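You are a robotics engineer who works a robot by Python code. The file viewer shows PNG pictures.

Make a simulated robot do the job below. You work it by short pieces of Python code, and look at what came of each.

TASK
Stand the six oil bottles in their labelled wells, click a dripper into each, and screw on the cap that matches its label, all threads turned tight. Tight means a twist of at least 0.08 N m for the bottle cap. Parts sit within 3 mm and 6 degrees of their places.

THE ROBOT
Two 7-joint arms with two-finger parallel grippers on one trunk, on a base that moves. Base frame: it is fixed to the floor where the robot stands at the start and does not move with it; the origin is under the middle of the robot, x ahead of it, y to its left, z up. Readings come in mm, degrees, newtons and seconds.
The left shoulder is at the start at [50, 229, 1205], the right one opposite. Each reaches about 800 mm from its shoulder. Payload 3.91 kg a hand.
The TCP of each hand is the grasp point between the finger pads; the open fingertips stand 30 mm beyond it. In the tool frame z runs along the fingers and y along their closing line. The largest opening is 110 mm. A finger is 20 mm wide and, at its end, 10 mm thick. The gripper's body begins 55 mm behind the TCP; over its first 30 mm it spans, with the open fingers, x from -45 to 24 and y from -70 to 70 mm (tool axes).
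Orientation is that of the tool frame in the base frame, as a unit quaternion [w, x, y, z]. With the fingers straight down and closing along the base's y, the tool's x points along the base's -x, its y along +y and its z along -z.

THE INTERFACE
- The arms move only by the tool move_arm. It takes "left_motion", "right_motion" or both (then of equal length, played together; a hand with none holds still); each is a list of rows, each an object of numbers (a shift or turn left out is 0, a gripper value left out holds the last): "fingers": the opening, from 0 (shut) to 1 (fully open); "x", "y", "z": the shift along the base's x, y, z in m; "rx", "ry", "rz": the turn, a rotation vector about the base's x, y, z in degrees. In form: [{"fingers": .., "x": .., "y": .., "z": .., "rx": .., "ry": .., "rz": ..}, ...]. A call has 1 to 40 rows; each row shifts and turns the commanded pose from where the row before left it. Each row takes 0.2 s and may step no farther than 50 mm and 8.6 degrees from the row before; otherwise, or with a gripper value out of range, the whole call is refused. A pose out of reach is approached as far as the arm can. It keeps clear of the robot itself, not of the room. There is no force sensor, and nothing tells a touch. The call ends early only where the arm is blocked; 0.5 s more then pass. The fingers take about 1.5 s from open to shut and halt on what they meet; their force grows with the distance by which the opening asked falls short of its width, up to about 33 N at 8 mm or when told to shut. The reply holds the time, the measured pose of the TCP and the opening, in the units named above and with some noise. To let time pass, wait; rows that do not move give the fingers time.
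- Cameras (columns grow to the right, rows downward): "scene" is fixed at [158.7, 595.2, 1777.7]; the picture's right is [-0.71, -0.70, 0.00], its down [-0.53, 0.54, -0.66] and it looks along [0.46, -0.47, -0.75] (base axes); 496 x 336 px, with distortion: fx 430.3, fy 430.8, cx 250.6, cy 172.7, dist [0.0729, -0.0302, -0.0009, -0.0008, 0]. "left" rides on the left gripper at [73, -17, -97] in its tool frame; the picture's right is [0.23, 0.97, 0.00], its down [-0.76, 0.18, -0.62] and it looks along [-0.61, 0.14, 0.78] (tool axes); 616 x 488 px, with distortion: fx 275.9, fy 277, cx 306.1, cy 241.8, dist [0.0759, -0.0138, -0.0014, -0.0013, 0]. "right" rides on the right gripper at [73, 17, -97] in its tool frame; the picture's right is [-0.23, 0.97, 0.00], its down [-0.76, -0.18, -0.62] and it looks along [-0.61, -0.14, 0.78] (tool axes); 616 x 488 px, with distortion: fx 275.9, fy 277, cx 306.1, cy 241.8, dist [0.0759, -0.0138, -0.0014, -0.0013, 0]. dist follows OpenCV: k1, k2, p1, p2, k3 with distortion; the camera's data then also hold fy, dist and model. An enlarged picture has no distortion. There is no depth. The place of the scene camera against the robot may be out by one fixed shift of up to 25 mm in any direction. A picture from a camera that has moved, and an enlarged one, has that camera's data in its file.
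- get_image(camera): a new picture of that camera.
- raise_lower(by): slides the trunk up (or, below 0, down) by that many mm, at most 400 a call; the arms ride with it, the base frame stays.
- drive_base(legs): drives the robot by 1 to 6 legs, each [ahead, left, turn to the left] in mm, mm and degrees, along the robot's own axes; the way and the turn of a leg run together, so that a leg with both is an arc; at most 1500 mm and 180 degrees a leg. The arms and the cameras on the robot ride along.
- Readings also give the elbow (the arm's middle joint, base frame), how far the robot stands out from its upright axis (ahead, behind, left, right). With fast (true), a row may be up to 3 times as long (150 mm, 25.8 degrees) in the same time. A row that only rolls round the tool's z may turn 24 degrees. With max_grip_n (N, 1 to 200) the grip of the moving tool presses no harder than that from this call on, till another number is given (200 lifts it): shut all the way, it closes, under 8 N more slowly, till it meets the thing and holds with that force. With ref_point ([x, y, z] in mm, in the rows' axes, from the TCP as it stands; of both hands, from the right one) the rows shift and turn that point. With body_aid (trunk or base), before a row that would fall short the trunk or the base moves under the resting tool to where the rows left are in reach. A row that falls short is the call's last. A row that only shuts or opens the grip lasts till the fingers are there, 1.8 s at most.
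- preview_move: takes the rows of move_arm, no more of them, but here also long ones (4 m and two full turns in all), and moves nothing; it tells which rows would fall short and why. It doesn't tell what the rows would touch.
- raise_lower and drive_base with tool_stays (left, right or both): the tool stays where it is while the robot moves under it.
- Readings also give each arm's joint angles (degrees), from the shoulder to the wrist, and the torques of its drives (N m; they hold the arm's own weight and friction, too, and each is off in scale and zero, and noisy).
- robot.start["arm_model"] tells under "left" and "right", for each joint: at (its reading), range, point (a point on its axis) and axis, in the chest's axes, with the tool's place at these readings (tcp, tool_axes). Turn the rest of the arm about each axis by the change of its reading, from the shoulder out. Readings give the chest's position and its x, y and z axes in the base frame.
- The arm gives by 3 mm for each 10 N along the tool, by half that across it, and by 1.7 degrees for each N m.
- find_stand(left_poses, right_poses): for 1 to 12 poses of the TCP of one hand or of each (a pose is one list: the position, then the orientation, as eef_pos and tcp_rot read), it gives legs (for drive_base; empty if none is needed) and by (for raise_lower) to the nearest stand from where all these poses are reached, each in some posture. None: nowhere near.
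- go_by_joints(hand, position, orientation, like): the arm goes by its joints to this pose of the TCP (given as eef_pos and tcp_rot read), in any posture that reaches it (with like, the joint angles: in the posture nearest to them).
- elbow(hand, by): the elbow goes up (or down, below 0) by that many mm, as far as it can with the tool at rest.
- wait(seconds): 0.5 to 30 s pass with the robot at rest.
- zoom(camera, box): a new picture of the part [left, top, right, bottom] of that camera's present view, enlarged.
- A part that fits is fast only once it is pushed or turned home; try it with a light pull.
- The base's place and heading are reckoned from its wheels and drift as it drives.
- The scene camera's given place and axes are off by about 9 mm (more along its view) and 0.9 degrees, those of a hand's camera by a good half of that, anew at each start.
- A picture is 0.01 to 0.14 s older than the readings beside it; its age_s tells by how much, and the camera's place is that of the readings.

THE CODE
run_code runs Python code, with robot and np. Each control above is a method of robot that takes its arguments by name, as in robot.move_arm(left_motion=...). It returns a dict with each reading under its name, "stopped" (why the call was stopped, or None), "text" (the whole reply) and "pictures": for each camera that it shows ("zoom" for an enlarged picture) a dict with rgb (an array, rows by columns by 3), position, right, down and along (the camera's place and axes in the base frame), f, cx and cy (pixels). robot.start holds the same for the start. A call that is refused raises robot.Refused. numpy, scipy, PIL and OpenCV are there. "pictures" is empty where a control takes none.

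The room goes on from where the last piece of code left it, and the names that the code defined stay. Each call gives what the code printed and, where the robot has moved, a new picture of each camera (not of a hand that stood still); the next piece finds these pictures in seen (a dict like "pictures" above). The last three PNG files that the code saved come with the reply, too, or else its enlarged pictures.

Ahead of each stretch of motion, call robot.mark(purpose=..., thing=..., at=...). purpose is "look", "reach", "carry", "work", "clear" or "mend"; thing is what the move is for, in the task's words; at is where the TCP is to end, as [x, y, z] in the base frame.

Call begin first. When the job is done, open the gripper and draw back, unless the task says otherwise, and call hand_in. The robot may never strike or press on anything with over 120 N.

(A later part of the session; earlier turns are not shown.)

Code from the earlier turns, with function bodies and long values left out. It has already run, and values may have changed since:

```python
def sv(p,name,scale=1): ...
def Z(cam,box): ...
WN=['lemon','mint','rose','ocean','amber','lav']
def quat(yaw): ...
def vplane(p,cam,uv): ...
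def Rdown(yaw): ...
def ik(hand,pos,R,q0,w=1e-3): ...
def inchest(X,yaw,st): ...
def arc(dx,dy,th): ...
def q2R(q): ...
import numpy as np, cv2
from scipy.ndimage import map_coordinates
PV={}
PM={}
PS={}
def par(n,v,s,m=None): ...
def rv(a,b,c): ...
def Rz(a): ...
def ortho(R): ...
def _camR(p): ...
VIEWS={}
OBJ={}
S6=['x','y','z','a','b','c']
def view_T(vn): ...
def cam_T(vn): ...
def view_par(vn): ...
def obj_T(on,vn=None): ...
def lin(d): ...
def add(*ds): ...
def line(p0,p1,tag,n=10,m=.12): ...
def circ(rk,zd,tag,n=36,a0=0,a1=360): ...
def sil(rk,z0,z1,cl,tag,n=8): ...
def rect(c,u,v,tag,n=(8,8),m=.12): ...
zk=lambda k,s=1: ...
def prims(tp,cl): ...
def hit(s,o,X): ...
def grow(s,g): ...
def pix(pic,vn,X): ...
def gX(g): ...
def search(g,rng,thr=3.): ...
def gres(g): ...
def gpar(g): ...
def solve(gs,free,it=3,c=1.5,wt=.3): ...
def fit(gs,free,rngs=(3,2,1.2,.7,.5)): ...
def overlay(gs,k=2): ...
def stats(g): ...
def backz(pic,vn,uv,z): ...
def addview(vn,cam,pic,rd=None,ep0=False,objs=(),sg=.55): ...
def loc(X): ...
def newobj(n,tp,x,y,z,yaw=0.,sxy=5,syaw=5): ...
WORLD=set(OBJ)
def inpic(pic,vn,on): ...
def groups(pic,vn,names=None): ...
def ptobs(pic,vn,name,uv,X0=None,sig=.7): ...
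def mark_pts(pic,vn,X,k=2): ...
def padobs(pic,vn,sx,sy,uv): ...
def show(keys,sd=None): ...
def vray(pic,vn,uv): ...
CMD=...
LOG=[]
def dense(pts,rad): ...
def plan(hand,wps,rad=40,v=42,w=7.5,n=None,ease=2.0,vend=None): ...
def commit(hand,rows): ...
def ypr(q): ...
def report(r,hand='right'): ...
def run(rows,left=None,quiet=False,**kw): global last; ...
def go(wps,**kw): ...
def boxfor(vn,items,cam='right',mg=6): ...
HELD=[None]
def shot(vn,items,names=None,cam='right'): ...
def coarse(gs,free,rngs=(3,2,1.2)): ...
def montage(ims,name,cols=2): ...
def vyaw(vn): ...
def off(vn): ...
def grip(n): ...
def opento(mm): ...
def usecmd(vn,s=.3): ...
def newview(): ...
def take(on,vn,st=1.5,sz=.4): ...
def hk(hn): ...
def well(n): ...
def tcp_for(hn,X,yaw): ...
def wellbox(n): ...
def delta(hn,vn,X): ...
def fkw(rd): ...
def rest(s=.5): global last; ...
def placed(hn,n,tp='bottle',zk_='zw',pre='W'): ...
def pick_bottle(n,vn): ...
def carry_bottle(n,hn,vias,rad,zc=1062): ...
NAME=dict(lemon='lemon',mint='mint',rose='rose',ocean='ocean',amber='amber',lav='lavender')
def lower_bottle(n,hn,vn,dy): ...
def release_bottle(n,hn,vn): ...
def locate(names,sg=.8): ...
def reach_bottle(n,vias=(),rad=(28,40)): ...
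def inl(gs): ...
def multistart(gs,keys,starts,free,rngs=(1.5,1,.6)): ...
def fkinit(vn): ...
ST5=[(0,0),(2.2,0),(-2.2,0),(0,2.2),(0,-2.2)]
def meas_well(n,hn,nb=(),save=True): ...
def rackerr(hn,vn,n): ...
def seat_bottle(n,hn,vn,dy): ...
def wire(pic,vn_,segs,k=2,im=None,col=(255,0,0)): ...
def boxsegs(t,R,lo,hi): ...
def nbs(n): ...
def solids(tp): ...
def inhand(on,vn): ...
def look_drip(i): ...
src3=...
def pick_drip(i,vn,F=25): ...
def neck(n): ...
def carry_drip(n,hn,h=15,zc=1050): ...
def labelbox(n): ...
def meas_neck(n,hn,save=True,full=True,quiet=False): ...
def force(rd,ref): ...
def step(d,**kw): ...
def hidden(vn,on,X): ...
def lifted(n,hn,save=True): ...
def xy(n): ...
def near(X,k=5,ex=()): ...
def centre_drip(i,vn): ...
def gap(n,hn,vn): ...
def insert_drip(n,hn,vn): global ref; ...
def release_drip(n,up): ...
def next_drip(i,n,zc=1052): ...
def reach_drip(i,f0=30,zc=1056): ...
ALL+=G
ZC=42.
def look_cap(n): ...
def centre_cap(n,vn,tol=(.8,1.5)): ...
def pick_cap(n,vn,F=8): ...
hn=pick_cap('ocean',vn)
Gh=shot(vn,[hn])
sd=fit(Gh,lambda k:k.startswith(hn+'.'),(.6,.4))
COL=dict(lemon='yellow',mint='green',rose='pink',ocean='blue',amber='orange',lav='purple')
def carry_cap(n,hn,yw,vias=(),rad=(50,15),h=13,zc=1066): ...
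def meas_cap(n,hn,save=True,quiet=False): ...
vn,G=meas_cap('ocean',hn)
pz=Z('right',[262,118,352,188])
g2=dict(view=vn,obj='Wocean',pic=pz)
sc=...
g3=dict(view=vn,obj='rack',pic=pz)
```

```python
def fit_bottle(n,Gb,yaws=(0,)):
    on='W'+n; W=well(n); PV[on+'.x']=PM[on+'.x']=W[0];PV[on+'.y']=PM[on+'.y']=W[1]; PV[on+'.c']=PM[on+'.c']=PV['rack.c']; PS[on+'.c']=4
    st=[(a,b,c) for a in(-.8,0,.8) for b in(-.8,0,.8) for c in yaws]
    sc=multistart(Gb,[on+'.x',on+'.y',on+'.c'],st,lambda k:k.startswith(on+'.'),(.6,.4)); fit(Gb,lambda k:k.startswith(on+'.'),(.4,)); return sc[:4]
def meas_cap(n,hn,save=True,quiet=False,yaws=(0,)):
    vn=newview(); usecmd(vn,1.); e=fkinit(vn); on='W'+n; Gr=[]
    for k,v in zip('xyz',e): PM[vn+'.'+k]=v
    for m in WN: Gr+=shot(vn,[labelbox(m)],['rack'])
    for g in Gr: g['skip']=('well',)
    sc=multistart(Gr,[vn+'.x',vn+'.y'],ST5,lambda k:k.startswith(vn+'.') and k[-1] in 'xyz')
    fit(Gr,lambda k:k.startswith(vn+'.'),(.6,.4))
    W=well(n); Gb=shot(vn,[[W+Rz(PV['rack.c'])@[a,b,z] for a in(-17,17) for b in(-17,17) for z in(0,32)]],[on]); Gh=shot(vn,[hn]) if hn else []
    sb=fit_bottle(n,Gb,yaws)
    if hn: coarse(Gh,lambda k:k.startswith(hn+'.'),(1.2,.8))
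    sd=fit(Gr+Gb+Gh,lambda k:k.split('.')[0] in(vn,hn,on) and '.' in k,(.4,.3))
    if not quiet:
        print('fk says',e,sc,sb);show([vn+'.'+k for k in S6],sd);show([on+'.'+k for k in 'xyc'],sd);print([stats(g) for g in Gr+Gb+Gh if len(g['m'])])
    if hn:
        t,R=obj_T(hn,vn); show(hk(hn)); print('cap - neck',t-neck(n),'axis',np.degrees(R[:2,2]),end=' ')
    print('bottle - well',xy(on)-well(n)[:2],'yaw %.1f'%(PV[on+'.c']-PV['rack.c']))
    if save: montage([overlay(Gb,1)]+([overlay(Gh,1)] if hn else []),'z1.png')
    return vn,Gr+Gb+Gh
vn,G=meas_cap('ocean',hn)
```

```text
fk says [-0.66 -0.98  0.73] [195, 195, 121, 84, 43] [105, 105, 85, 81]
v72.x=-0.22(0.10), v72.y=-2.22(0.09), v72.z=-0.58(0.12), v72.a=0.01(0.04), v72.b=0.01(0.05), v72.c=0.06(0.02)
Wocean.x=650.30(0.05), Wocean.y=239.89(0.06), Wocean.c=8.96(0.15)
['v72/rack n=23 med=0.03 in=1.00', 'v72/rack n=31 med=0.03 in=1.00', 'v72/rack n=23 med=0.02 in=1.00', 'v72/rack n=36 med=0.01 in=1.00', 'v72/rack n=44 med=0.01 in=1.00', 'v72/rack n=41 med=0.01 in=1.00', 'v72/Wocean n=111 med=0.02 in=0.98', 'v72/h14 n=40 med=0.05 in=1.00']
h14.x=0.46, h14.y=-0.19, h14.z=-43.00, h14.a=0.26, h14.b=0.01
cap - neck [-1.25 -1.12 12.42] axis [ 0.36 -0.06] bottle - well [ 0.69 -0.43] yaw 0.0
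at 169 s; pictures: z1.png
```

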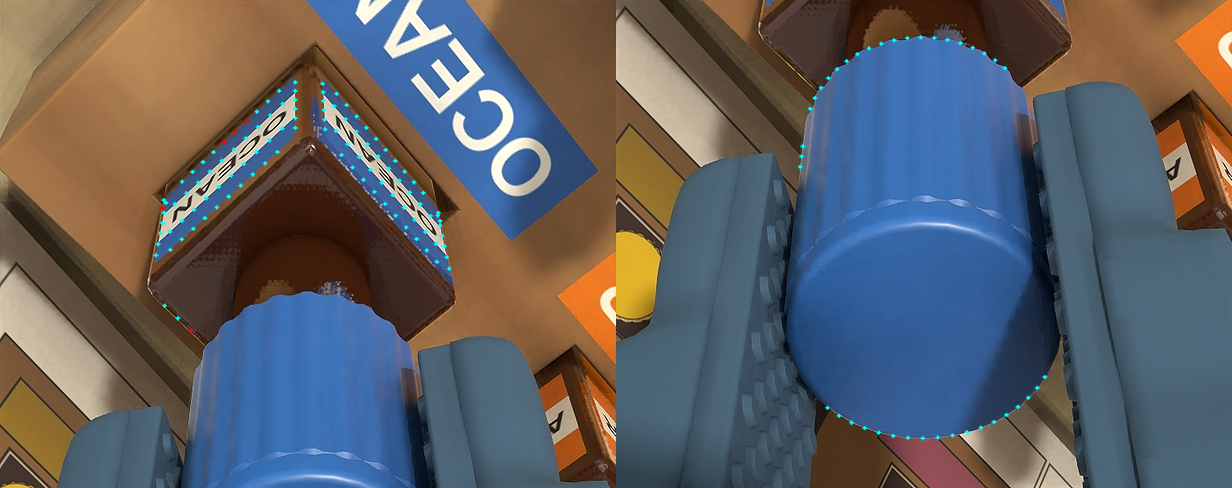

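```python
ALL+=G; ref=last
run([dict(x=.001,y=.0009,z=-.003),dict(z=-.004),dict(z=-.003)],quiet=True); print('F',force(last,ref))
vn,G=meas_cap('ocean',hn,quiet=True)
e=obj_T(hn,vn)[0]-neck('ocean')
if force(last,ref)[2]<2 and np.linalg.norm(e[:2])<1.2:
    ref=last
    run([dict(x=-e[0]*.6/1e3,y=-e[1]*.6/1e3,z=-.002),dict(z=-.003),dict(z=-.003)],quiet=True); print('F',force(last,ref))
    vn,G=meas_cap('ocean',hn,quiet=True)
```

```text
F [ 0.24  0.67 -0.51]
h14.x=0.46, h14.y=-0.19, h14.z=-42.99, h14.a=0.29, h14.b=0.03
cap - neck [0.61 0.06 3.37] axis [ 0.35 -0.13] bottle - well [ 0.71 -0.44] yaw 0.0
F [-0.03 -0.74  0.39]
h14.x=0.49, h14.y=-0.21, h14.z=-43.00, h14.a=0.23, h14.b=-0.03
cap - neck [-0.52 -0.14 -5.26] axis [ 0.26 -0.14] bottle - well [ 0.71 -0.42] yaw -0.0
at 171 s; pictures: scene, right, z1.png
```

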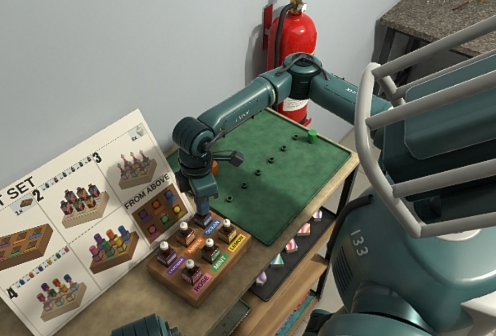

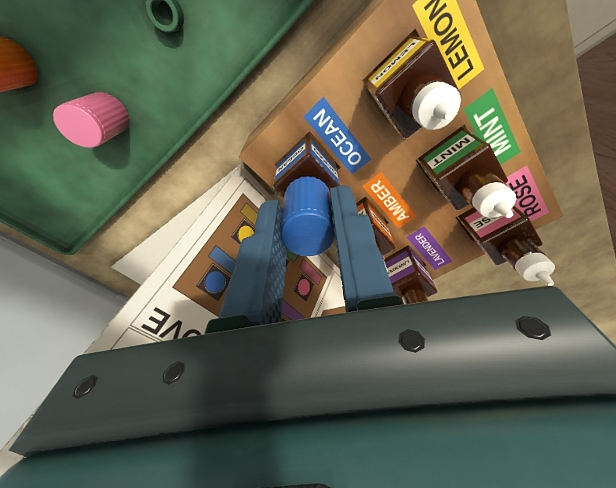

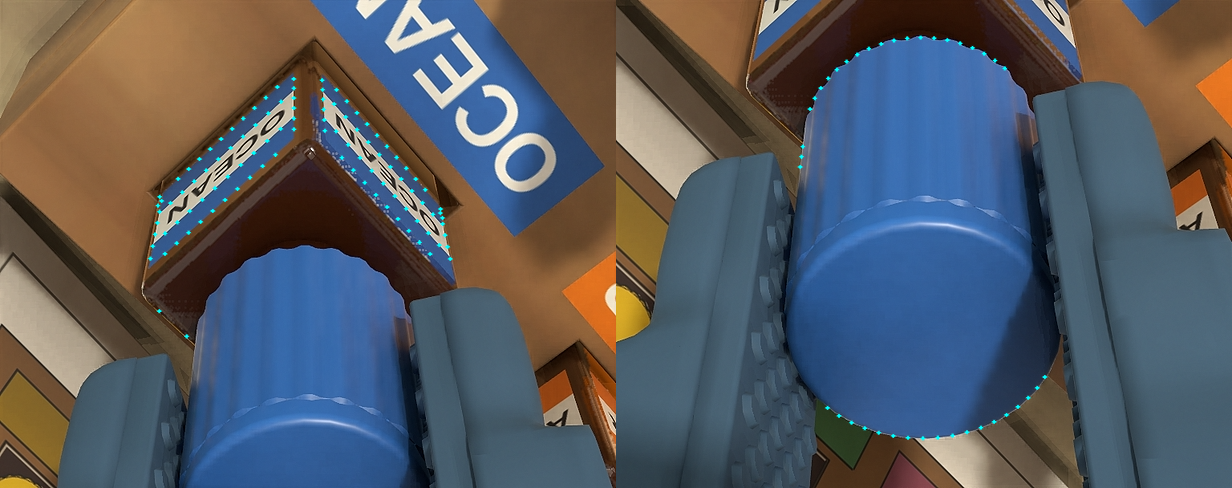

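```python
for i in range(3):
    run([dict(z=-.002),dict(z=-.0015)],quiet=True); F=force(last,ref); print('F',F,'cmd z',CMD['right']['p'][2])
    vn,G=meas_cap('ocean',hn,quiet=True)
    if F[2]>2.2: break
```

```text
F [-0.48  0.38  1.51] cmd z 1021.0531190580982
h14.x=0.52, h14.y=-0.20, h14.z=-43.00, h14.a=0.26, h14.b=-0.08
cap - neck [ 0.08  0.14 -8.06] axis [ 0.28 -0.25] bottle - well [ 0.59 -0.89] yaw 0.0
F [-0.62 -1.16  9.84] cmd z 1017.5531190580982
h14.x=0.50, h14.y=-0.19, h14.z=-43.00, h14.a=0.27, h14.b=-0.04
cap - neck [ 0.03  0.13 -8.03] axis [ 0.18 -0.28] bottle - well [ 0.57 -0.87] yaw 0.0
at 173 s; pictures: scene, z1.png
```

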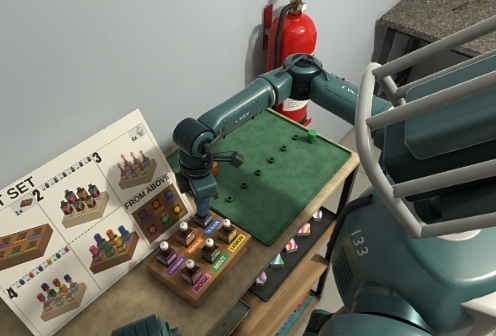

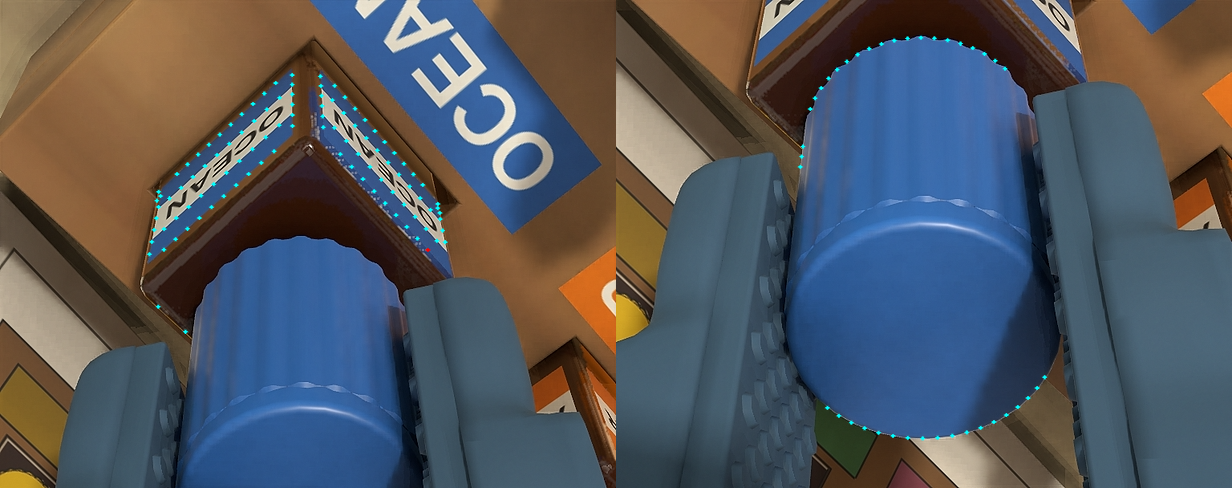

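```python
p=CMD['right']['p']; robot.mark(purpose='work',thing='blue cap on the ocean bottle',at=[float(p[0]),float(p[1]),float(p[2])])
def turn(rows,n,hn,**kw):
    run(rows,quiet=True,**kw); print('yaw %.0f q7 %.1f tau7 %.2f'%(CMD['right']['yaw'],last['right_joint angles'][6],last['right_joint torques'][6]),'F',force(last,ref),'yaw err %.2f'%((ypr(last['right_tcp_rot'])[0]-CMD['right']['yaw']+180)%360-180))
    return meas_cap(n,hn,quiet=True,yaws=(0,-3.5))
vn,G=turn([dict(x=-.0004,y=.0006,z=.001,rz=-8),dict(rz=-16),dict(rz=-20),dict(rz=-16)],'ocean',hn)
```

```text
yaw 10 q7 -98.6 tau7 0.04 F [ 0.48 -2.42  5.67] yaw err -0.01
h14.x=0.41, h14.y=-0.25, h14.z=-42.98, h14.a=0.00, h14.b=0.49
cap - neck [ 0.13  0.24 -8.57] axis [0.   0.23] bottle - well [-0.08 -0.16] yaw -2.0
at 174 s; pictures: scene, right, z1.png
```

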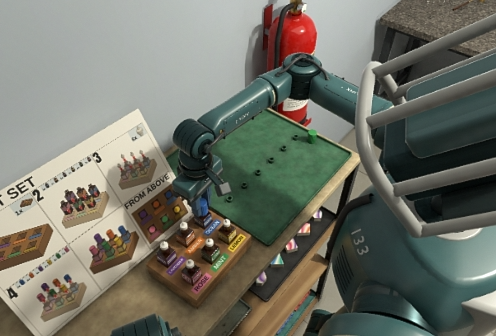

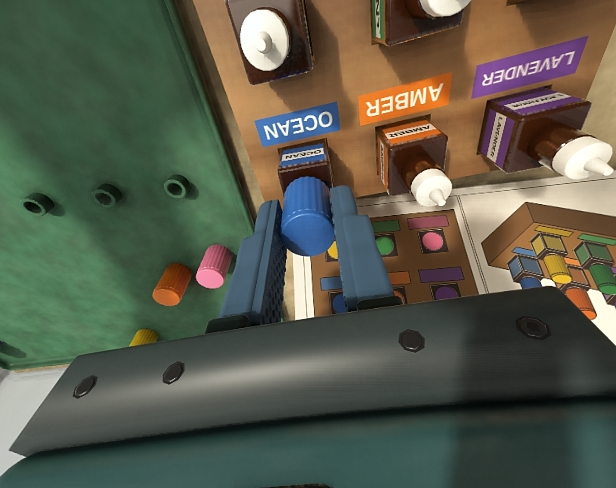

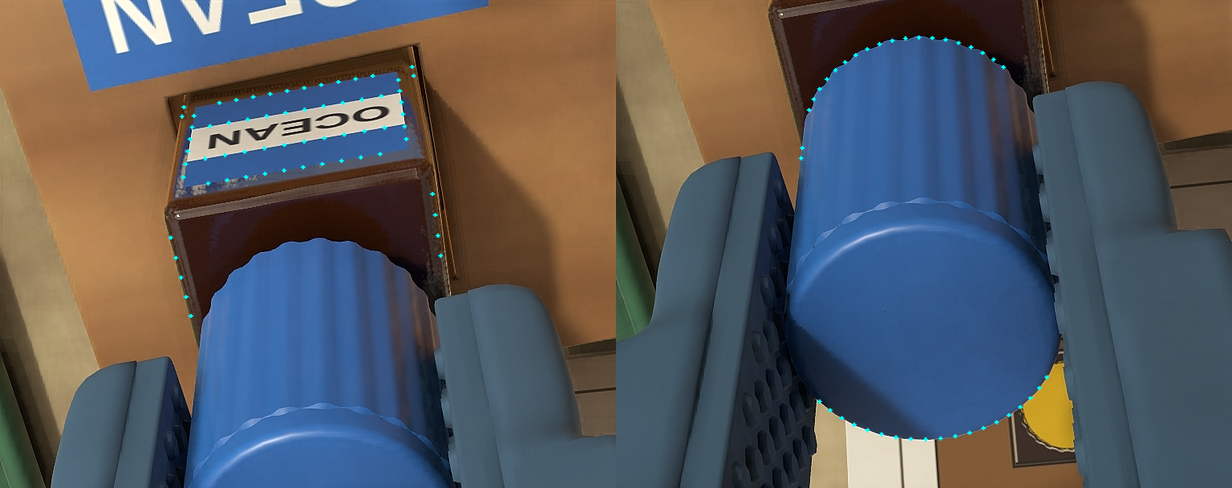

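```python
vn,G=turn([dict(z=-.001,rz=-8)]+[dict(rz=-20)]*6+[dict(rz=-12)],'ocean',hn)
if abs(last['right_joint torques'][6])<.08:
    vn,G=turn([dict(z=-.0005,rz=-8)]+[dict(rz=-20)]*2+[dict(rz=-12)],'ocean',hn)
```

```text
yaw -130 q7 41.4 tau7 0.00 F [-1.32 -2.87  5.32] yaw err -0.05
h14.x=1.03, h14.y=-0.25, h14.z=-43.02, h14.a=-0.55, h14.b=-0.44
cap - neck [ -0.1   -0.08 -10.04] axis [ 0.64 -0.08] bottle - well [0.3 0.4] yaw -3.0
yaw -190 q7 101.4 tau7 0.05 F [-0.34 -0.59  2.36] yaw err -0.10
h14.x=1.04, h14.y=-0.19, h14.z=-42.99, h14.a=0.23, h14.b=-0.06
cap - neck [  0.05   0.05 -10.36] axis [0.13 0.25] bottle - well [0.54 0.26] yaw -2.6
at 177 s; pictures: scene, right, z1.png
```

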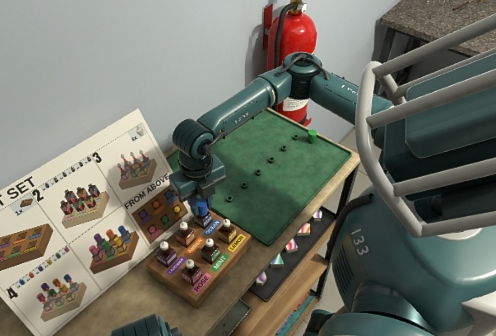

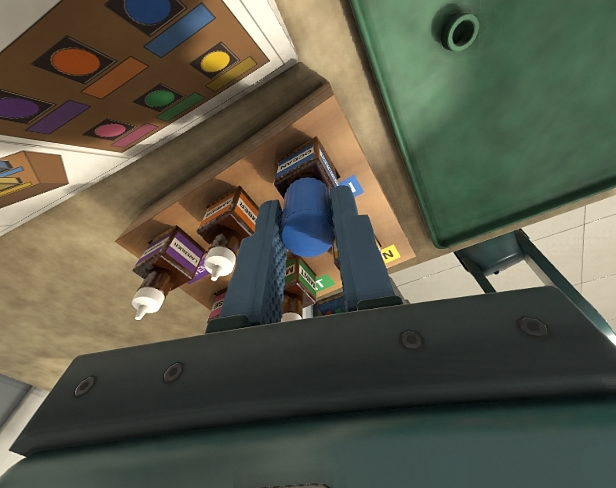

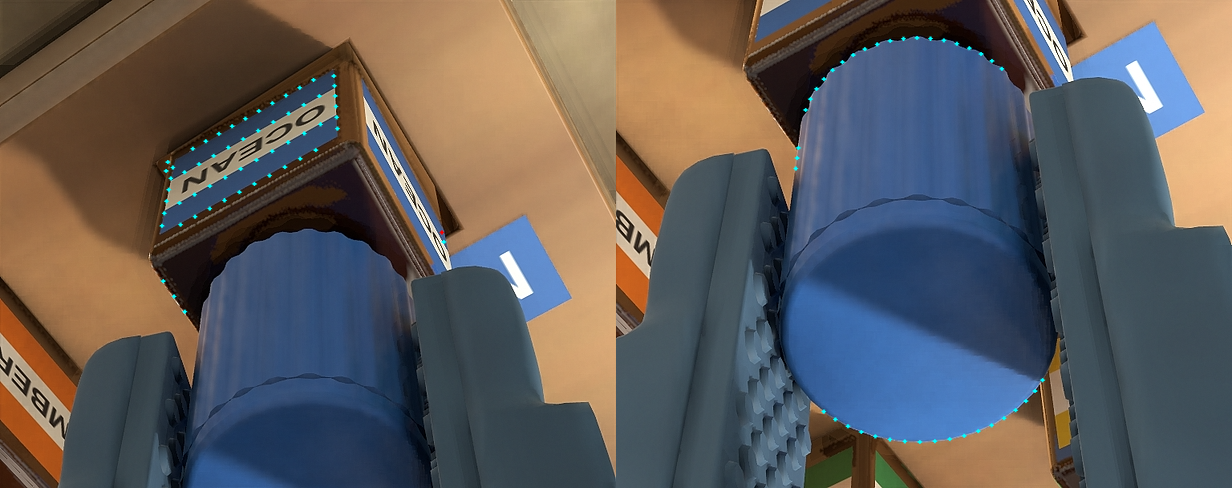

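```python
vn,G=turn([dict(z=-.0005,rz=-8)]+[dict(rz=-12)]*2,'ocean',hn)
if abs(last['right_joint torques'][6])<.08:
    vn,G=turn([dict(rz=-11)]*3,'ocean',hn)
```

```text
yaw -222 q7 133.1 tau7 0.03 F [-1.06 -2.67  5.38] yaw err -0.20
h14.x=1.04, h14.y=-0.15, h14.z=-42.99, h14.a=0.23, h14.b=-0.10
cap - neck [  0.14   0.35 -10.94] axis [0.38 0.55] bottle - well [0.6  0.19] yaw -3.3
yaw -255 q7 166.4 tau7 0.04 F [-0.38 -0.23  2.96] yaw err -0.05
h14.x=0.86, h14.y=-0.20, h14.z=-42.96, h14.a=0.25, h14.b=0.60
cap - neck [  0.03   0.32 -11.26] axis [0.02 0.78] bottle - well [0.06 0.12] yaw -2.8
at 179 s; pictures: scene, right, z1.png
```

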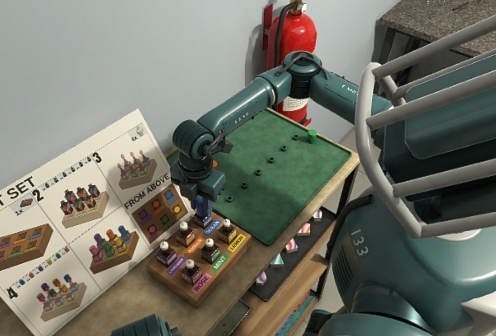

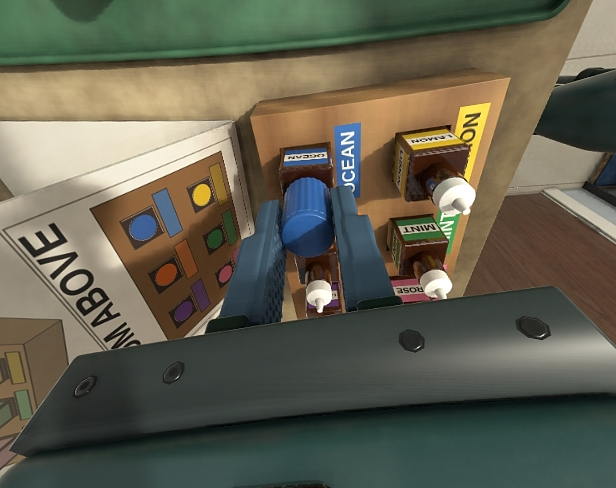

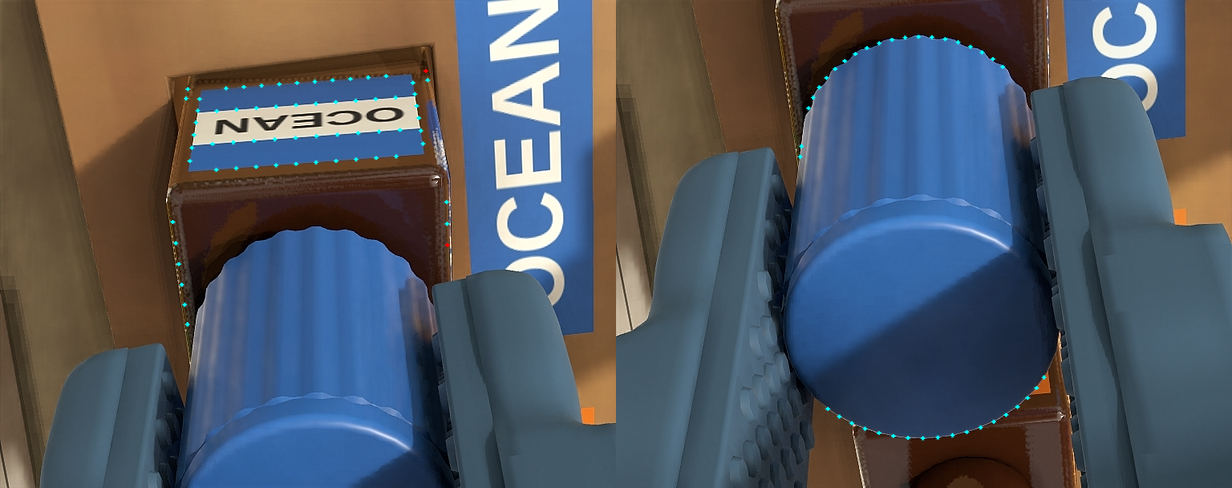

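```python
def put_cap(n,hn,vn):
    z=obj_T(hn,vn)[0][2]; par('K'+n+'.z',z,.4); OBJ['K'+n]=dict(type='cap',p=['W'+n+'.x','W'+n+'.y','K'+n+'.z',0.,0.,0.]); WORLD.add('K'+n); WORLD.discard('D'+n); HELD[0]=None
def roll(total,w=22):
    N=int(np.ceil(abs(total)/w+1)); v=np.ones(N); v[0]=v[-1]=.5; v=v/v.sum()*total; return [dict(rz=float(a)) for a in v]
def look_on(n):
    on='K'+n; vn,G=meas_cap(n,None,quiet=True,yaws=(0,-3.5)); Gk=shot(vn,[on])
    fit(Gk,lambda k:k==on+'.z',(1,.5)); fit(G+Gk,lambda k:k.split('.')[0] in(vn,on,'W'+n) and '.' in k,(.4,))
    print('cap z - neck %.2f'%(PV[on+'.z']-neck(n)[2]),'in hand',inhand(on,vn),stats(Gk[0])); montage([overlay([g for g in G if g['obj']=='W'+n],1),overlay(Gk,1)],'z1.png'); return vn,G+Gk
put_cap('ocean',hn,vn)
run([{'fingers':36/110}]+roll(320))
vn,G=look_on('ocean'); print(xy('Wocean')-well('ocean')[:2])
```

```text
t 182.8 pos [648.3, 240.3, 1016.1] err [-0.96 -1.81 -0.45] yaw 65.09 err 0.09 tilt [ 0.03 -0.25] open 36.0 
   q [89.6, 26.6, -89.7, 95.3, -90.5, 90.2, -153.7] tau [13.13, -0.01, 8.18, -0.05, -0.09, -0.09, 0.04] elb [635.1, -59.7, 1205.8] chest z 1208.2 
bottle - well [-0.07  0.13] yaw -2.7
cap z - neck -10.58 in hand [  0.32   0.01 -40.35] v82/Kocean n=72 med=0.03 in=1.00
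[-0.08  0.14]
at 183 s; pictures: scene, right, z1.png
```

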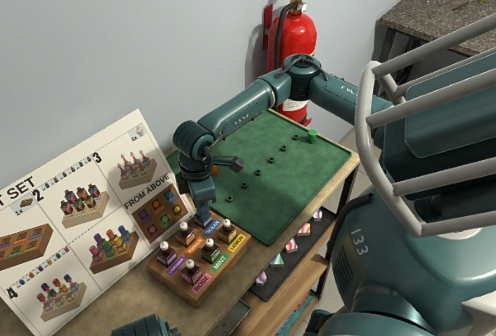

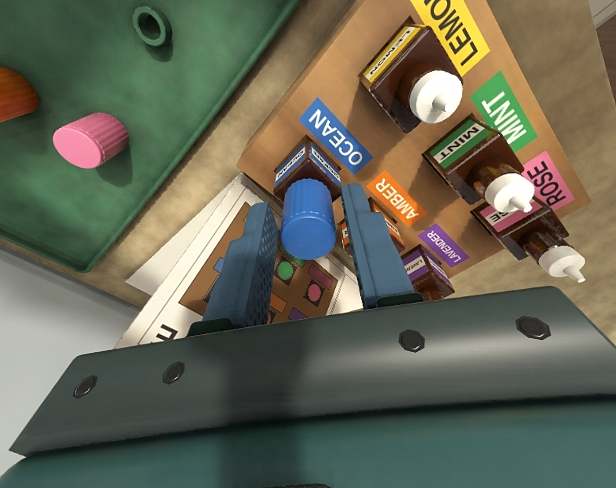

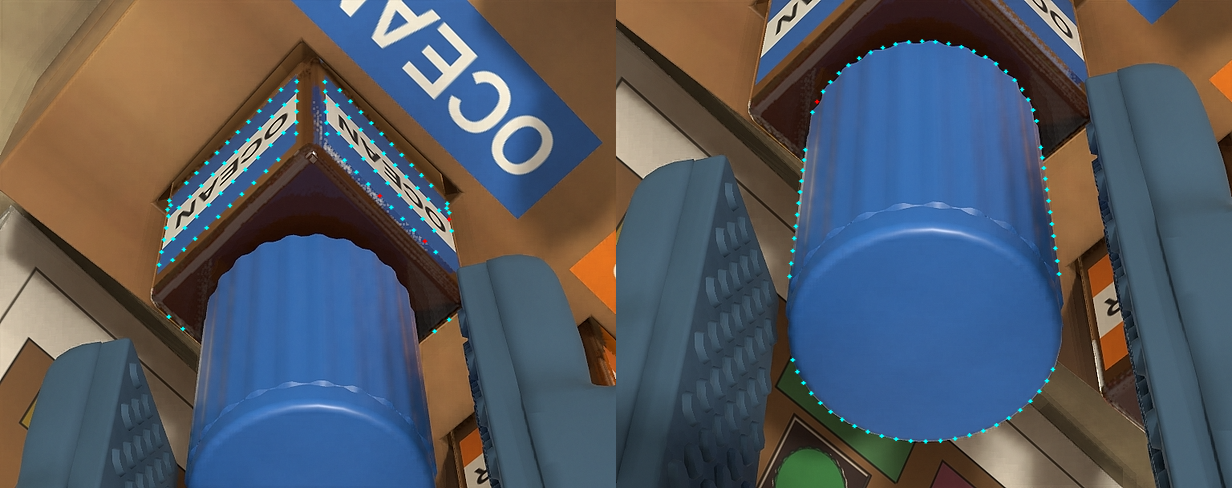

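```python
def regrip(n,vn,F=6):
    global ref
    ref=last; run([{'fingers':0.}],max_grip_n=F,quiet=True); hn=take('K'+n,vn,st=1.,sz=.2); PV[hn+'.y']=PM[hn+'.y']=-.2; return hn
hn=regrip('ocean',vn); print(last['right_opening'],last['right_joint torques'])
for i in range(6):
    vn,G=turn([dict(z=-.0006,rz=-8),dict(rz=-20),dict(rz=-20),dict(rz=-4)],'ocean',hn)
    if abs(last['right_joint torques'][6])>.075: break
```

```text
25.1 [12.85, 0.38, 8.53, 0.08, -0.04, -0.05, 0.01]
yaw 13 q7 -101.6 tau7 0.03 F [-0.52 -0.85 -0.52] yaw err -0.03
h15.x=0.39, h15.y=-0.22, h15.z=-40.35, h15.a=0.00, h15.b=-0.05
cap - neck [  0.11   0.03 -11.  ] axis [-0.21 -0.08] bottle - well [0.04 0.  ] yaw -3.4
yaw -39 q7 -49.9 tau7 0.03 F [-1.01 -1.83 -2.34] yaw err 0.10
h15.x=0.34, h15.y=-0.30, h15.z=-40.36, h15.a=-0.14, h15.b=-0.20
cap - neck [  0.16   0.21 -10.83] axis [0.04 0.64] bottle - well [0.36 0.25] yaw -3.0
yaw -91 q7 2.3 tau7 0.05 F [ 0.01 -0.29 -0.96] yaw err 0.03
h15.x=0.77, h15.y=-0.31, h15.z=-40.38, h15.a=-0.18, h15.b=-0.70
cap - neck [  0.06   0.29 -11.75] axis [0.15 0.72] bottle - well [0.59 0.89] yaw -1.4
yaw -143 q7 54.6 tau7 0.01 F [ 1.76 -0.96  1.92] yaw err 0.09
h15.x=1.25, h15.y=-0.11, h15.z=-40.37, h15.a=0.98, h15.b=-0.64
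cap - neck [ -0.19   0.01 -12.46] axis [-0.32  1.35] bottle - well [-0.04  0.25] yaw -3.5
yaw -195 q7 106.5 tau7 0.08 F [ 0.02 -1.89 -0.28] yaw err -0.17
h15.x=1.16, h15.y=-0.23, h15.z=-40.25, h15.a=0.33, h15.b=1.47
cap - neck [ -1.15   1.03 -14.38] axis [-1.12  0.86] bottle - well [ 0.15 -0.41] yaw -1.0
at 190 s; pictures: scene, right, z1.png
```

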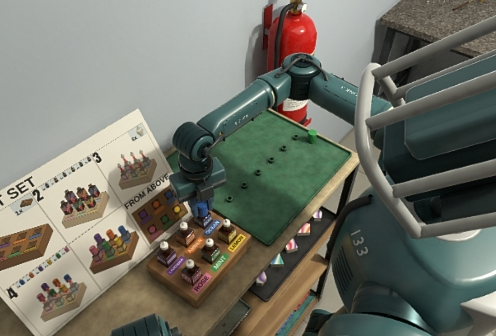

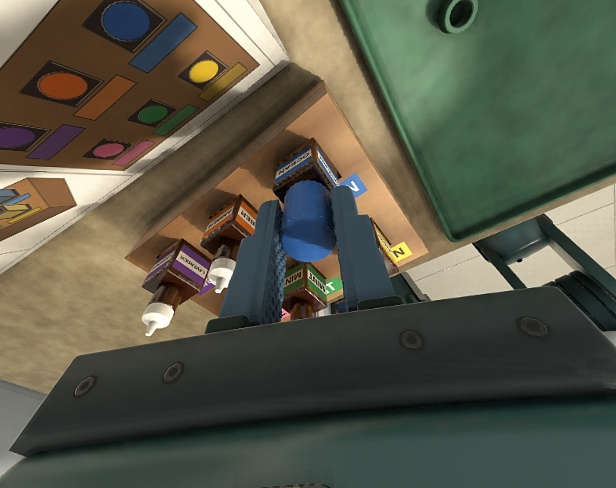

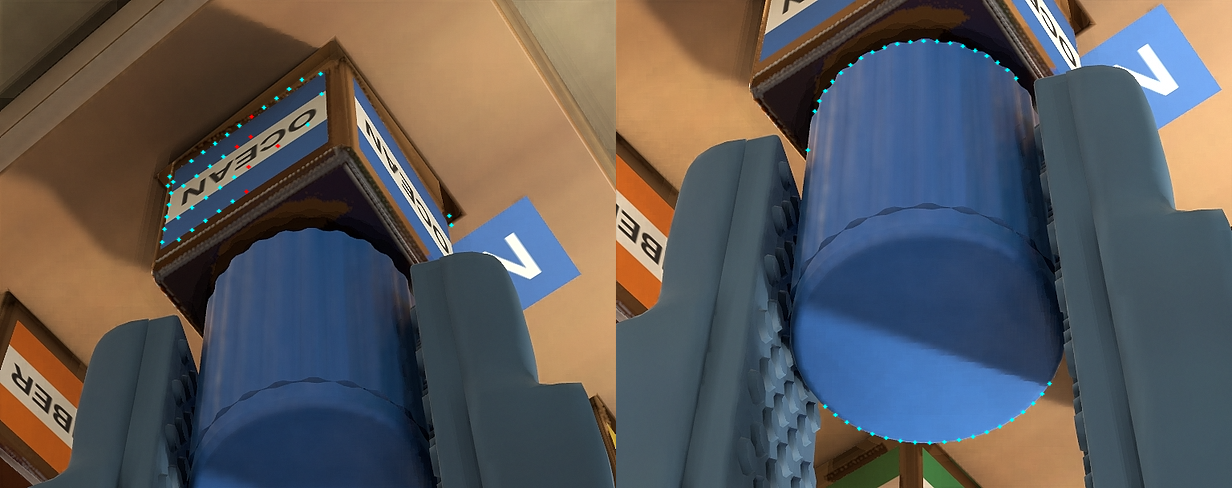

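```python
def rack_scene(save=True):
    pz=Z('scene',[140,200,255,312]); VIEWS['sc']['objs']=[m for m in WORLD if m[0]=='W']+['rack']
    g=dict(view='sc',obj='rack',pic=pz,skip=('well',)); old=[PV['rack.'+k] for k in 'xyc']
    W=well(CUR[0]); best=None
    for k,v in zip('xyc',old): PM['rack.'+k]=v; PS['rack.'+k]=10
    st=[]
    for a in(0,-1.5,-3,-5,-7,-10,-14):
        c=W[:2]+(Rz(a)@np.r_[np.array(old[:2])-W[:2],0])[:2]; st.append((c[0]-old[0],c[1]-old[1],a))
    sc=multistart([g],['rack.x','rack.y','rack.c'],st,lambda k:k.startswith('rack.'),(2,1.2,.8)); sd=fit([g],lambda k:k.startswith('rack.'),(.8,))
    print(sc,stats(g),'rack moved by',np.array([PV['rack.'+k] for k in 'xyc'])-old); 
    if save: sv(overlay([g],2),'z2.png')
    return old
CUR=['ocean']; RACK0=[PV['rack.'+k] for k in 'xyc']
old=rack_scene()
print([ (round(l[0]['yaw']),l[1]['right_joint torques'][6]) for l in LOG[-16:]])
```

```text
[164, 45, 29, 24, 16, 14, 9] sc/rack n=180 med=0.07 in=0.92 rack moved by [0.04 0.04 0.06]
[(70, -0.03), (70, 0.02), (70, -0.03), (70, 0.01), (10, 0.04), (-130, 0.0), (-190, 0.05), (-222, 0.03), (-255, 0.04), (65, 0.04), (65, 0.01), (13, 0.03), (-39, 0.03), (-91, 0.05), (-143, 0.01), (-195, 0.08)]
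at 190 s; pictures: z2.png
```

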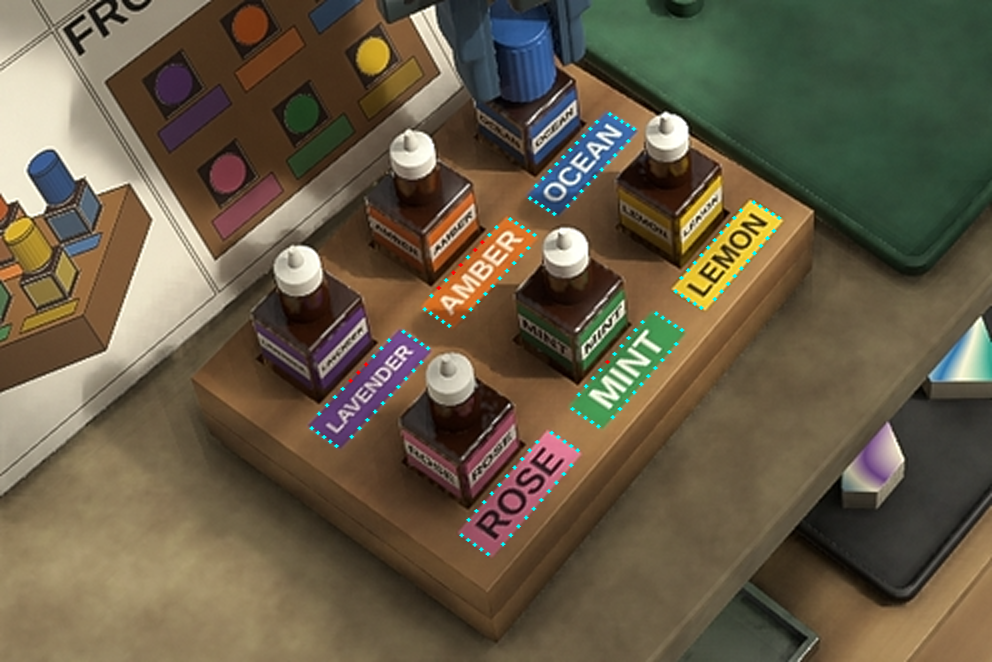

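```python
for k,v in zip('xyc',RACK0): PV['rack.'+k]=PM['rack.'+k]=v
def ribs(hn,vn=None,pic=None,save=None):
    """phase of the cap's ribs in the hand, degrees (period 360/N)"""
    if pic is None:
        vn=newview(); fkinit(vn); Gh=shot(vn,[hn]); pic=Gh[0]['pic']; fit(Gh,lambda k:k.startswith(hn+'.'),(1,.6,.4))
    t,R=obj_T(hn,vn); cl=R.T@(cam_T(vn)[0]-t); a=np.radians(np.linspace(-50,50,201))+np.pi+np.radians(13)
    im=cv2.GaussianBlur(pic['rgb'].astype(np.float32),(0,0),.7); rr=np.linspace(-1,1,41)
    X=np.array([[t+R@[(PV['cr']+d)*np.cos(x),(PV['cr']+d)*np.sin(x),0] for d in rr] for x in a]).reshape(-1,3)
    u=pix(pic,vn,X)[0]; S=np.stack([map_coordinates(im[...,c],[u[:,1],u[:,0]],order=1) for c in range(3)],-1).reshape(len(a),len(rr),3)
    Gd=np.linalg.norm(np.diff(S,axis=1),axis=2)**3; e=(Gd*(rr[1:]+rr[:-1])/2).sum(1)/Gd.sum(1); e=e-np.polyval(np.polyfit(a-a.mean(),e,3),a-a.mean())
    amp={N:np.mean(e*np.exp(1j*N*a)) for N in(20,22,24,26,28,30)}; N=24
    if save: sv(pic,save)
    return np.degrees(np.angle(amp[N]))/N%(360/N),{k:round(abs(v)*2,2) for k,v in amp.items()}
print(ribs(hn,save='z1.png'))
run([dict(rz=-10),dict(rz=-10)]); print(ribs(hn,save='z2.png'))
run([dict(rz=-5)]); print(ribs(hn,save='z3.png'))
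```

```text
(np.float64(1.8265189931187447), {20: np.float64(0.02), 22: np.float64(0.1), 24: np.float64(0.17), 26: np.float64(0.1), 28: np.float64(0.01), 30: np.float64(0.03)})
t 190.9 pos [648.9, 240.1, 1012.5] err [-0.36 -2.01 -1.05] yaw 145.20 err 0.20 tilt [-0.07 -0.22] open 25.1 
   q [90.7, 26.6, -91.1, 95.3, -89.6, 89.3, 126.4] tau [12.75, -0.12, 8.78, -0.14, 0.03, 0.05, 0.08] elb [638.2, -62.3, 1205.7] chest z 1204.3 
(np.float64(6.13170422440825), {20: np.float64(0.02), 22: np.float64(0.1), 24: np.float64(0.17), 26: np.float64(0.1), 28: np.float64(0.02), 30: np.float64(0.03)})
t 191.4 pos [648.4, 240.5, 1012.5] err [-0.86 -1.61 -1.05] yaw 140.01 err 0.01 tilt [-0.19 -0.18] open 24.6 
   q [90.7, 26.4, -91.0, 95.3, -89.6, 89.4, 131.7] tau [12.79, -0.35, 8.74, 0.18, 0.0, -0.18, 0.07] elb [639.6, -59.4, 1206.6] chest z 1204.3 
(np.float64(11.23173123290965), {20: np.float64(0.02), 22: np.float64(0.1), 24: np.float64(0.17), 26: np.float64(0.1), 28: np.float64(0.01), 30: np.float64(0.03)})
at 191 s; pictures: scene, right, z1.png, z2.png, z3.png
```

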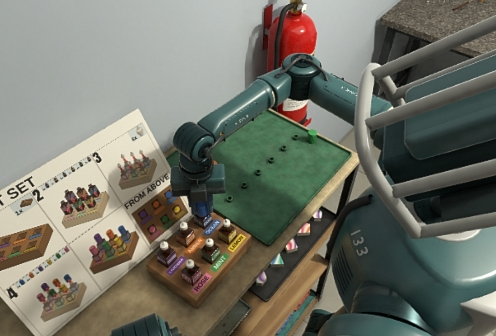

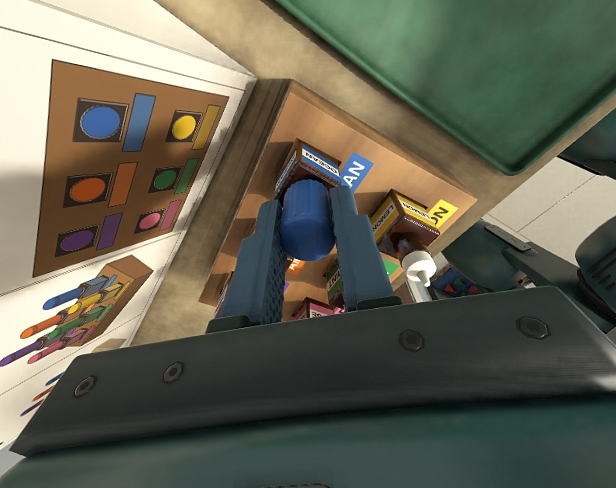

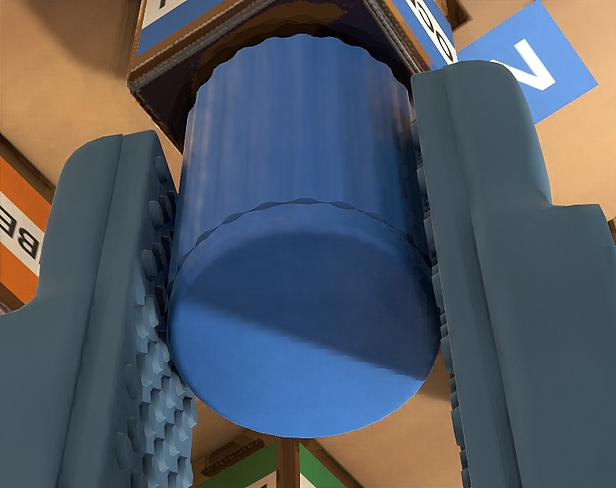

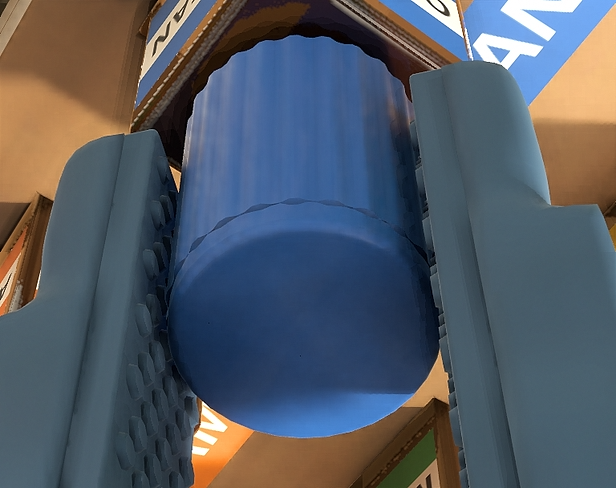

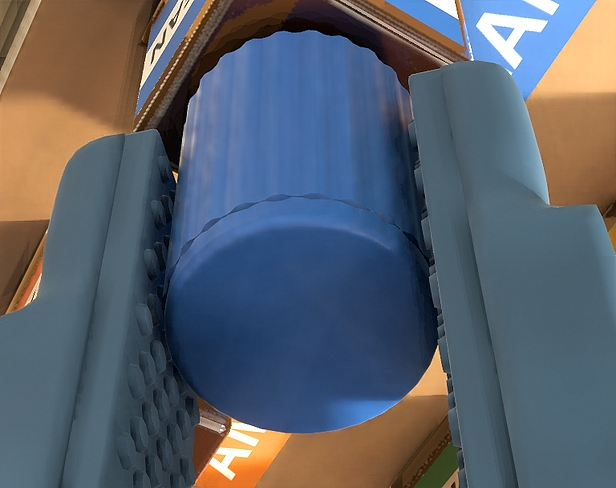

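```python
run([{'fingers':0.}],max_grip_n=14); print(ribs(hn)[0])
run([dict(rz=-5),dict(rz=-5)]); print(ribs(hn)[0])
run([dict(rz=-5),dict(rz=-5)]); print(ribs(hn,save='z1.png')[0])
old=rack_scene()
```

```text
t 191.8 pos [647.0, 240.8, 1014.2] err [-2.26 -1.31  0.65] yaw 140.01 err 0.01 tilt [-0.19 -0.18] open 24.4 
   q [90.7, 26.5, -91.0, 95.3, -89.6, 89.4, 131.7] tau [13.2, 0.43, 8.53, 0.27, 0.02, -0.18, 0.02] elb [639.6, -59.4, 1206.6] chest z 1204.3 
11.25990061780916
t 192.6 pos [648.1, 240.8, 1013.9] err [-1.16 -1.31  0.35] yaw 130.10 err 0.10 tilt [-0.26 -0.01] open 24.4 
   q [90.6, 26.3, -91.0, 94.9, -89.5, 89.6, 141.3] tau [13.16, -0.19, 9.14, -0.53, -0.21, -0.51, 0.14] elb [635.7, -58.0, 1207.8] chest z 1204.3 
13.06602611481641
t 193.3 pos [648.5, 240.4, 1013.9] err [-0.76 -1.71  0.35] yaw 120.67 err 0.67 tilt [-0.34  0.33] open 24.7 
   q [90.5, 26.3, -90.8, 94.7, -89.3, 89.7, 150.6] tau [13.88, -0.3, 9.09, -0.42, -0.19, -0.74, 0.16] elb [635.7, -58.0, 1207.8] chest z 1204.3 
7.489863920083362
[164, 45, 25, 23, 17, 16, 10] sc/rack n=180 med=0.07 in=0.93 rack moved by [0.04 0.05 0.06]
at 193 s; pictures: scene, right, z1.png, z2.png
```

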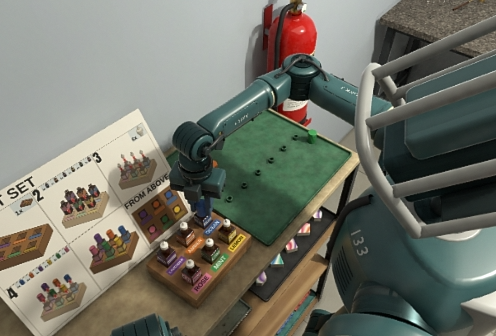

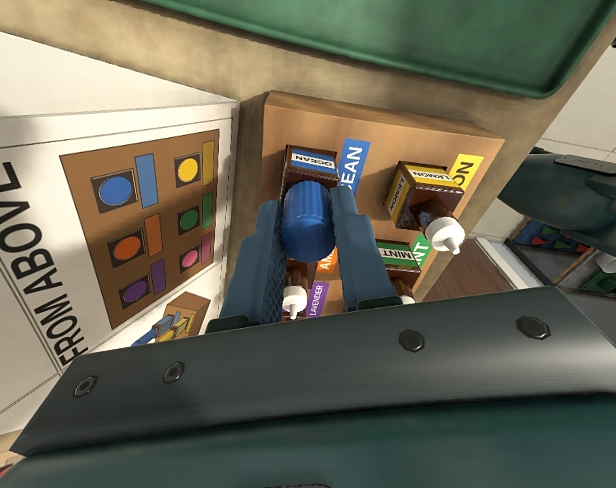

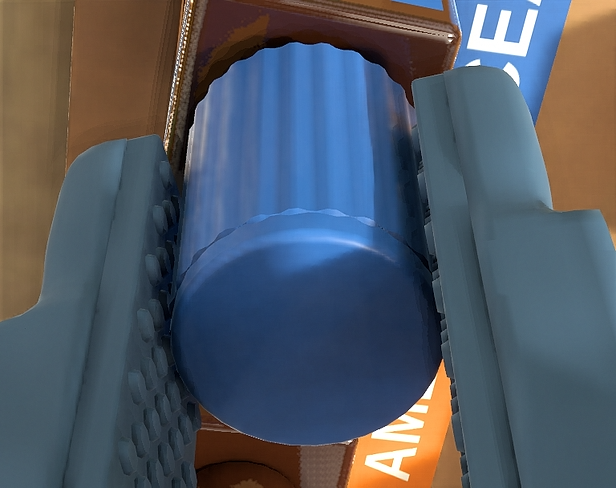

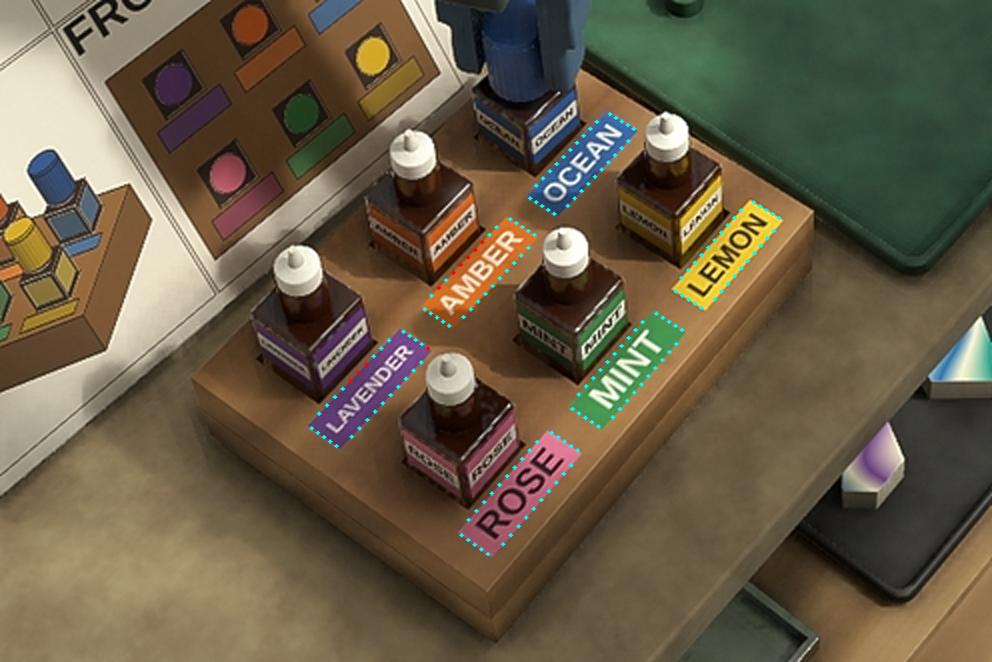

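```python
for k,v in zip('xyc',RACK0): PV['rack.'+k]=PM['rack.'+k]=v
p=CMD['right']['p']; robot.mark(purpose='clear',thing='blue cap on the ocean bottle',at=[float(p[0]),float(p[1]),1062])
run([{'fingers':40/110}])
PS[hn+'.z']=2; PS[hn+'.x']=PS[hn+'.y']=3
vn=newview(); fkinit(vn); Gh=shot(vn,[hn]); coarse(Gh,lambda k:k.startswith(hn+'.'),(2.5,1.5,1)); print(ribs(hn)); show(hk(hn))
# a sturdier view fit: labels, the rack's outline and the other bottles
src4=src3.replace("    if tp=='bottle':\n","        L+=rect({'ox':[1,0,0]},{'oa':[.5,0,0]},{'ob':[0,.5,0]},'outline',(24,32),.04)\n    if tp=='bottle':\n",1); exec(src4)
par('ox',-6,1);par('oa',143,1);par('ob',195,1)
Gr=[g for g in ALL if g['obj']=='rack' and g['view'] in('r1','l0','r0','sc')]
sd=fit(Gr,lambda k:k in('ox','oa','ob'),(1.5,.8)); show(['ox','oa','ob'],sd)
def rackbox(i,j):
    t,R=obj_T('rack'); return [t+R@[-6+a,b,0] for a in((-74,2),(-2,74))[i] for b in((-100,-30),(-35,35),(30,100))[j]]
def viewfit():
    vn=newview(); usecmd(vn,.8); e=fkinit(vn); Gr=[]
    for k,v in zip('xyz',e+[0,-.7,-.5]): PM[vn+'.'+k]=PV[vn+'.'+k]=v
    for i in(0,1):
        for j in range(3): Gr+=shot(vn,[rackbox(i,j)],['rack'])
    for g in Gr: g['skip']=('well',)
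    sc=multistart(Gr,[vn+'.x',vn+'.y'],ST5,lambda k:k.startswith(vn+'.') and k[-1] in 'xyz')
    sd=fit(Gr,lambda k:k.startswith(vn+'.'),(.6,.4)); return vn,Gr,e,sc,sd
def meas_cap(n,hn,save=True,quiet=False,yaws=(0,)):
    vn,Gr,e,sc,_=viewfit(); on='W'+n
    W=well(n); Gb=shot(vn,[[W+Rz(PV['rack.c'])@[a,b,z] for a in(-17,17) for b in(-17,17) for z in(0,32)]],[on]); Gh=shot(vn,[hn]) if hn else []
    sb=fit_bottle(n,Gb,yaws)
    if hn: coarse(Gh,lambda k:k.startswith(hn+'.'),(1.2,.8))
    sd=fit(Gr+Gb+Gh,lambda k:k.split('.')[0] in(vn,hn,on) and '.' in k,(.4,.3))
    if not quiet:
        print('fk says',e,sc,sb);show([vn+'.'+k for k in S6],sd);show([on+'.'+k for k in 'xyc'],sd);print([stats(g) for g in Gr+Gb+Gh if len(g['m'])])
    if hn:
        t,R=obj_T(hn,vn); show(hk(hn)); print('cap - neck',t-neck(n),'axis',np.degrees(R[:2,2]),end=' ')
    print('bottle - well',xy(on)-well(n)[:2],'yaw %.1f'%(PV[on+'.c']-PV['rack.c']))
    if save: montage([overlay(Gb,1)]+([overlay(Gh,1)] if hn else []),'z1.png')
    return vn,Gr+Gb+Gh
vn,G=meas_cap('ocean',hn,yaws=(0,-3.5))
put_cap('ocean',hn,vn); vn,G=look_on('ocean')
```

```text
t 193.8 pos [648.9, 241.0, 1014.4] err [-0.36 -1.11  0.85] yaw 119.90 err -0.10 tilt [ 0.1  -0.06] open 39.8 
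   q [90.5, 26.5, -90.8, 95.0, -89.7, 89.4, 151.2] tau [13.09, 0.57, 8.36, 0.35, -0.05, -0.08, 0.04] elb [635.7, -59.1, 1207.6] chest z 1204.3 
(np.float64(8.537039511104425), {20: np.float64(0.03), 22: np.float64(0.09), 24: np.float64(0.17), 26: np.float64(0.11), 28: np.float64(0.01), 30: np.float64(0.02)})
h15.x=0.12, h15.y=1.52, h15.z=-39.55, h15.a=0.09, h15.b=-0.04
ox=-6.02(0.05), oa=144.01(0.10), ob=195.90(0.08)
fk says [ 0.41 -0.74 -0.27] [143, 143, 143, 93, 21] [59, 59, 59, 52]
v96.x=1.75(0.09), v96.y=-1.30(0.07), v96.z=0.19(0.12), v96.a=-0.01(0.04), v96.b=-0.01(0.06), v96.c=0.08(0.03)
Wocean.x=649.70(0.08), Wocean.y=240.15(0.06), Wocean.c=5.77(0.25)
['v96/rack n=44 med=0.08 in=1.00', 'v96/rack n=19 med=0.02 in=1.00', 'v96/rack n=10 med=0.01 in=1.00', 'v96/rack n=38 med=0.08 in=1.00', 'v96/rack n=22 med=0.03 in=1.00', 'v96/rack n=11 med=0.01 in=1.00', 'v96/Wocean n=60 med=0.01 in=1.00', 'v96/h15 n=72 med=0.04 in=1.00']
h15.x=0.12, h15.y=1.52, h15.z=-39.55, h15.a=0.09, h15.b=-0.04
cap - neck [ -0.02   0.09 -12.37] axis [ 0.04 -0.09] bottle - well [ 0.09 -0.18] yaw -3.2
bottle - well [ 0.09 -0.18] yaw -3.2
cap z - neck -12.31 in hand [  0.04   1.54 -39.49] v97/Kocean n=72 med=0.04 in=1.00
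at 194 s; pictures: scene, right, z1.png
```

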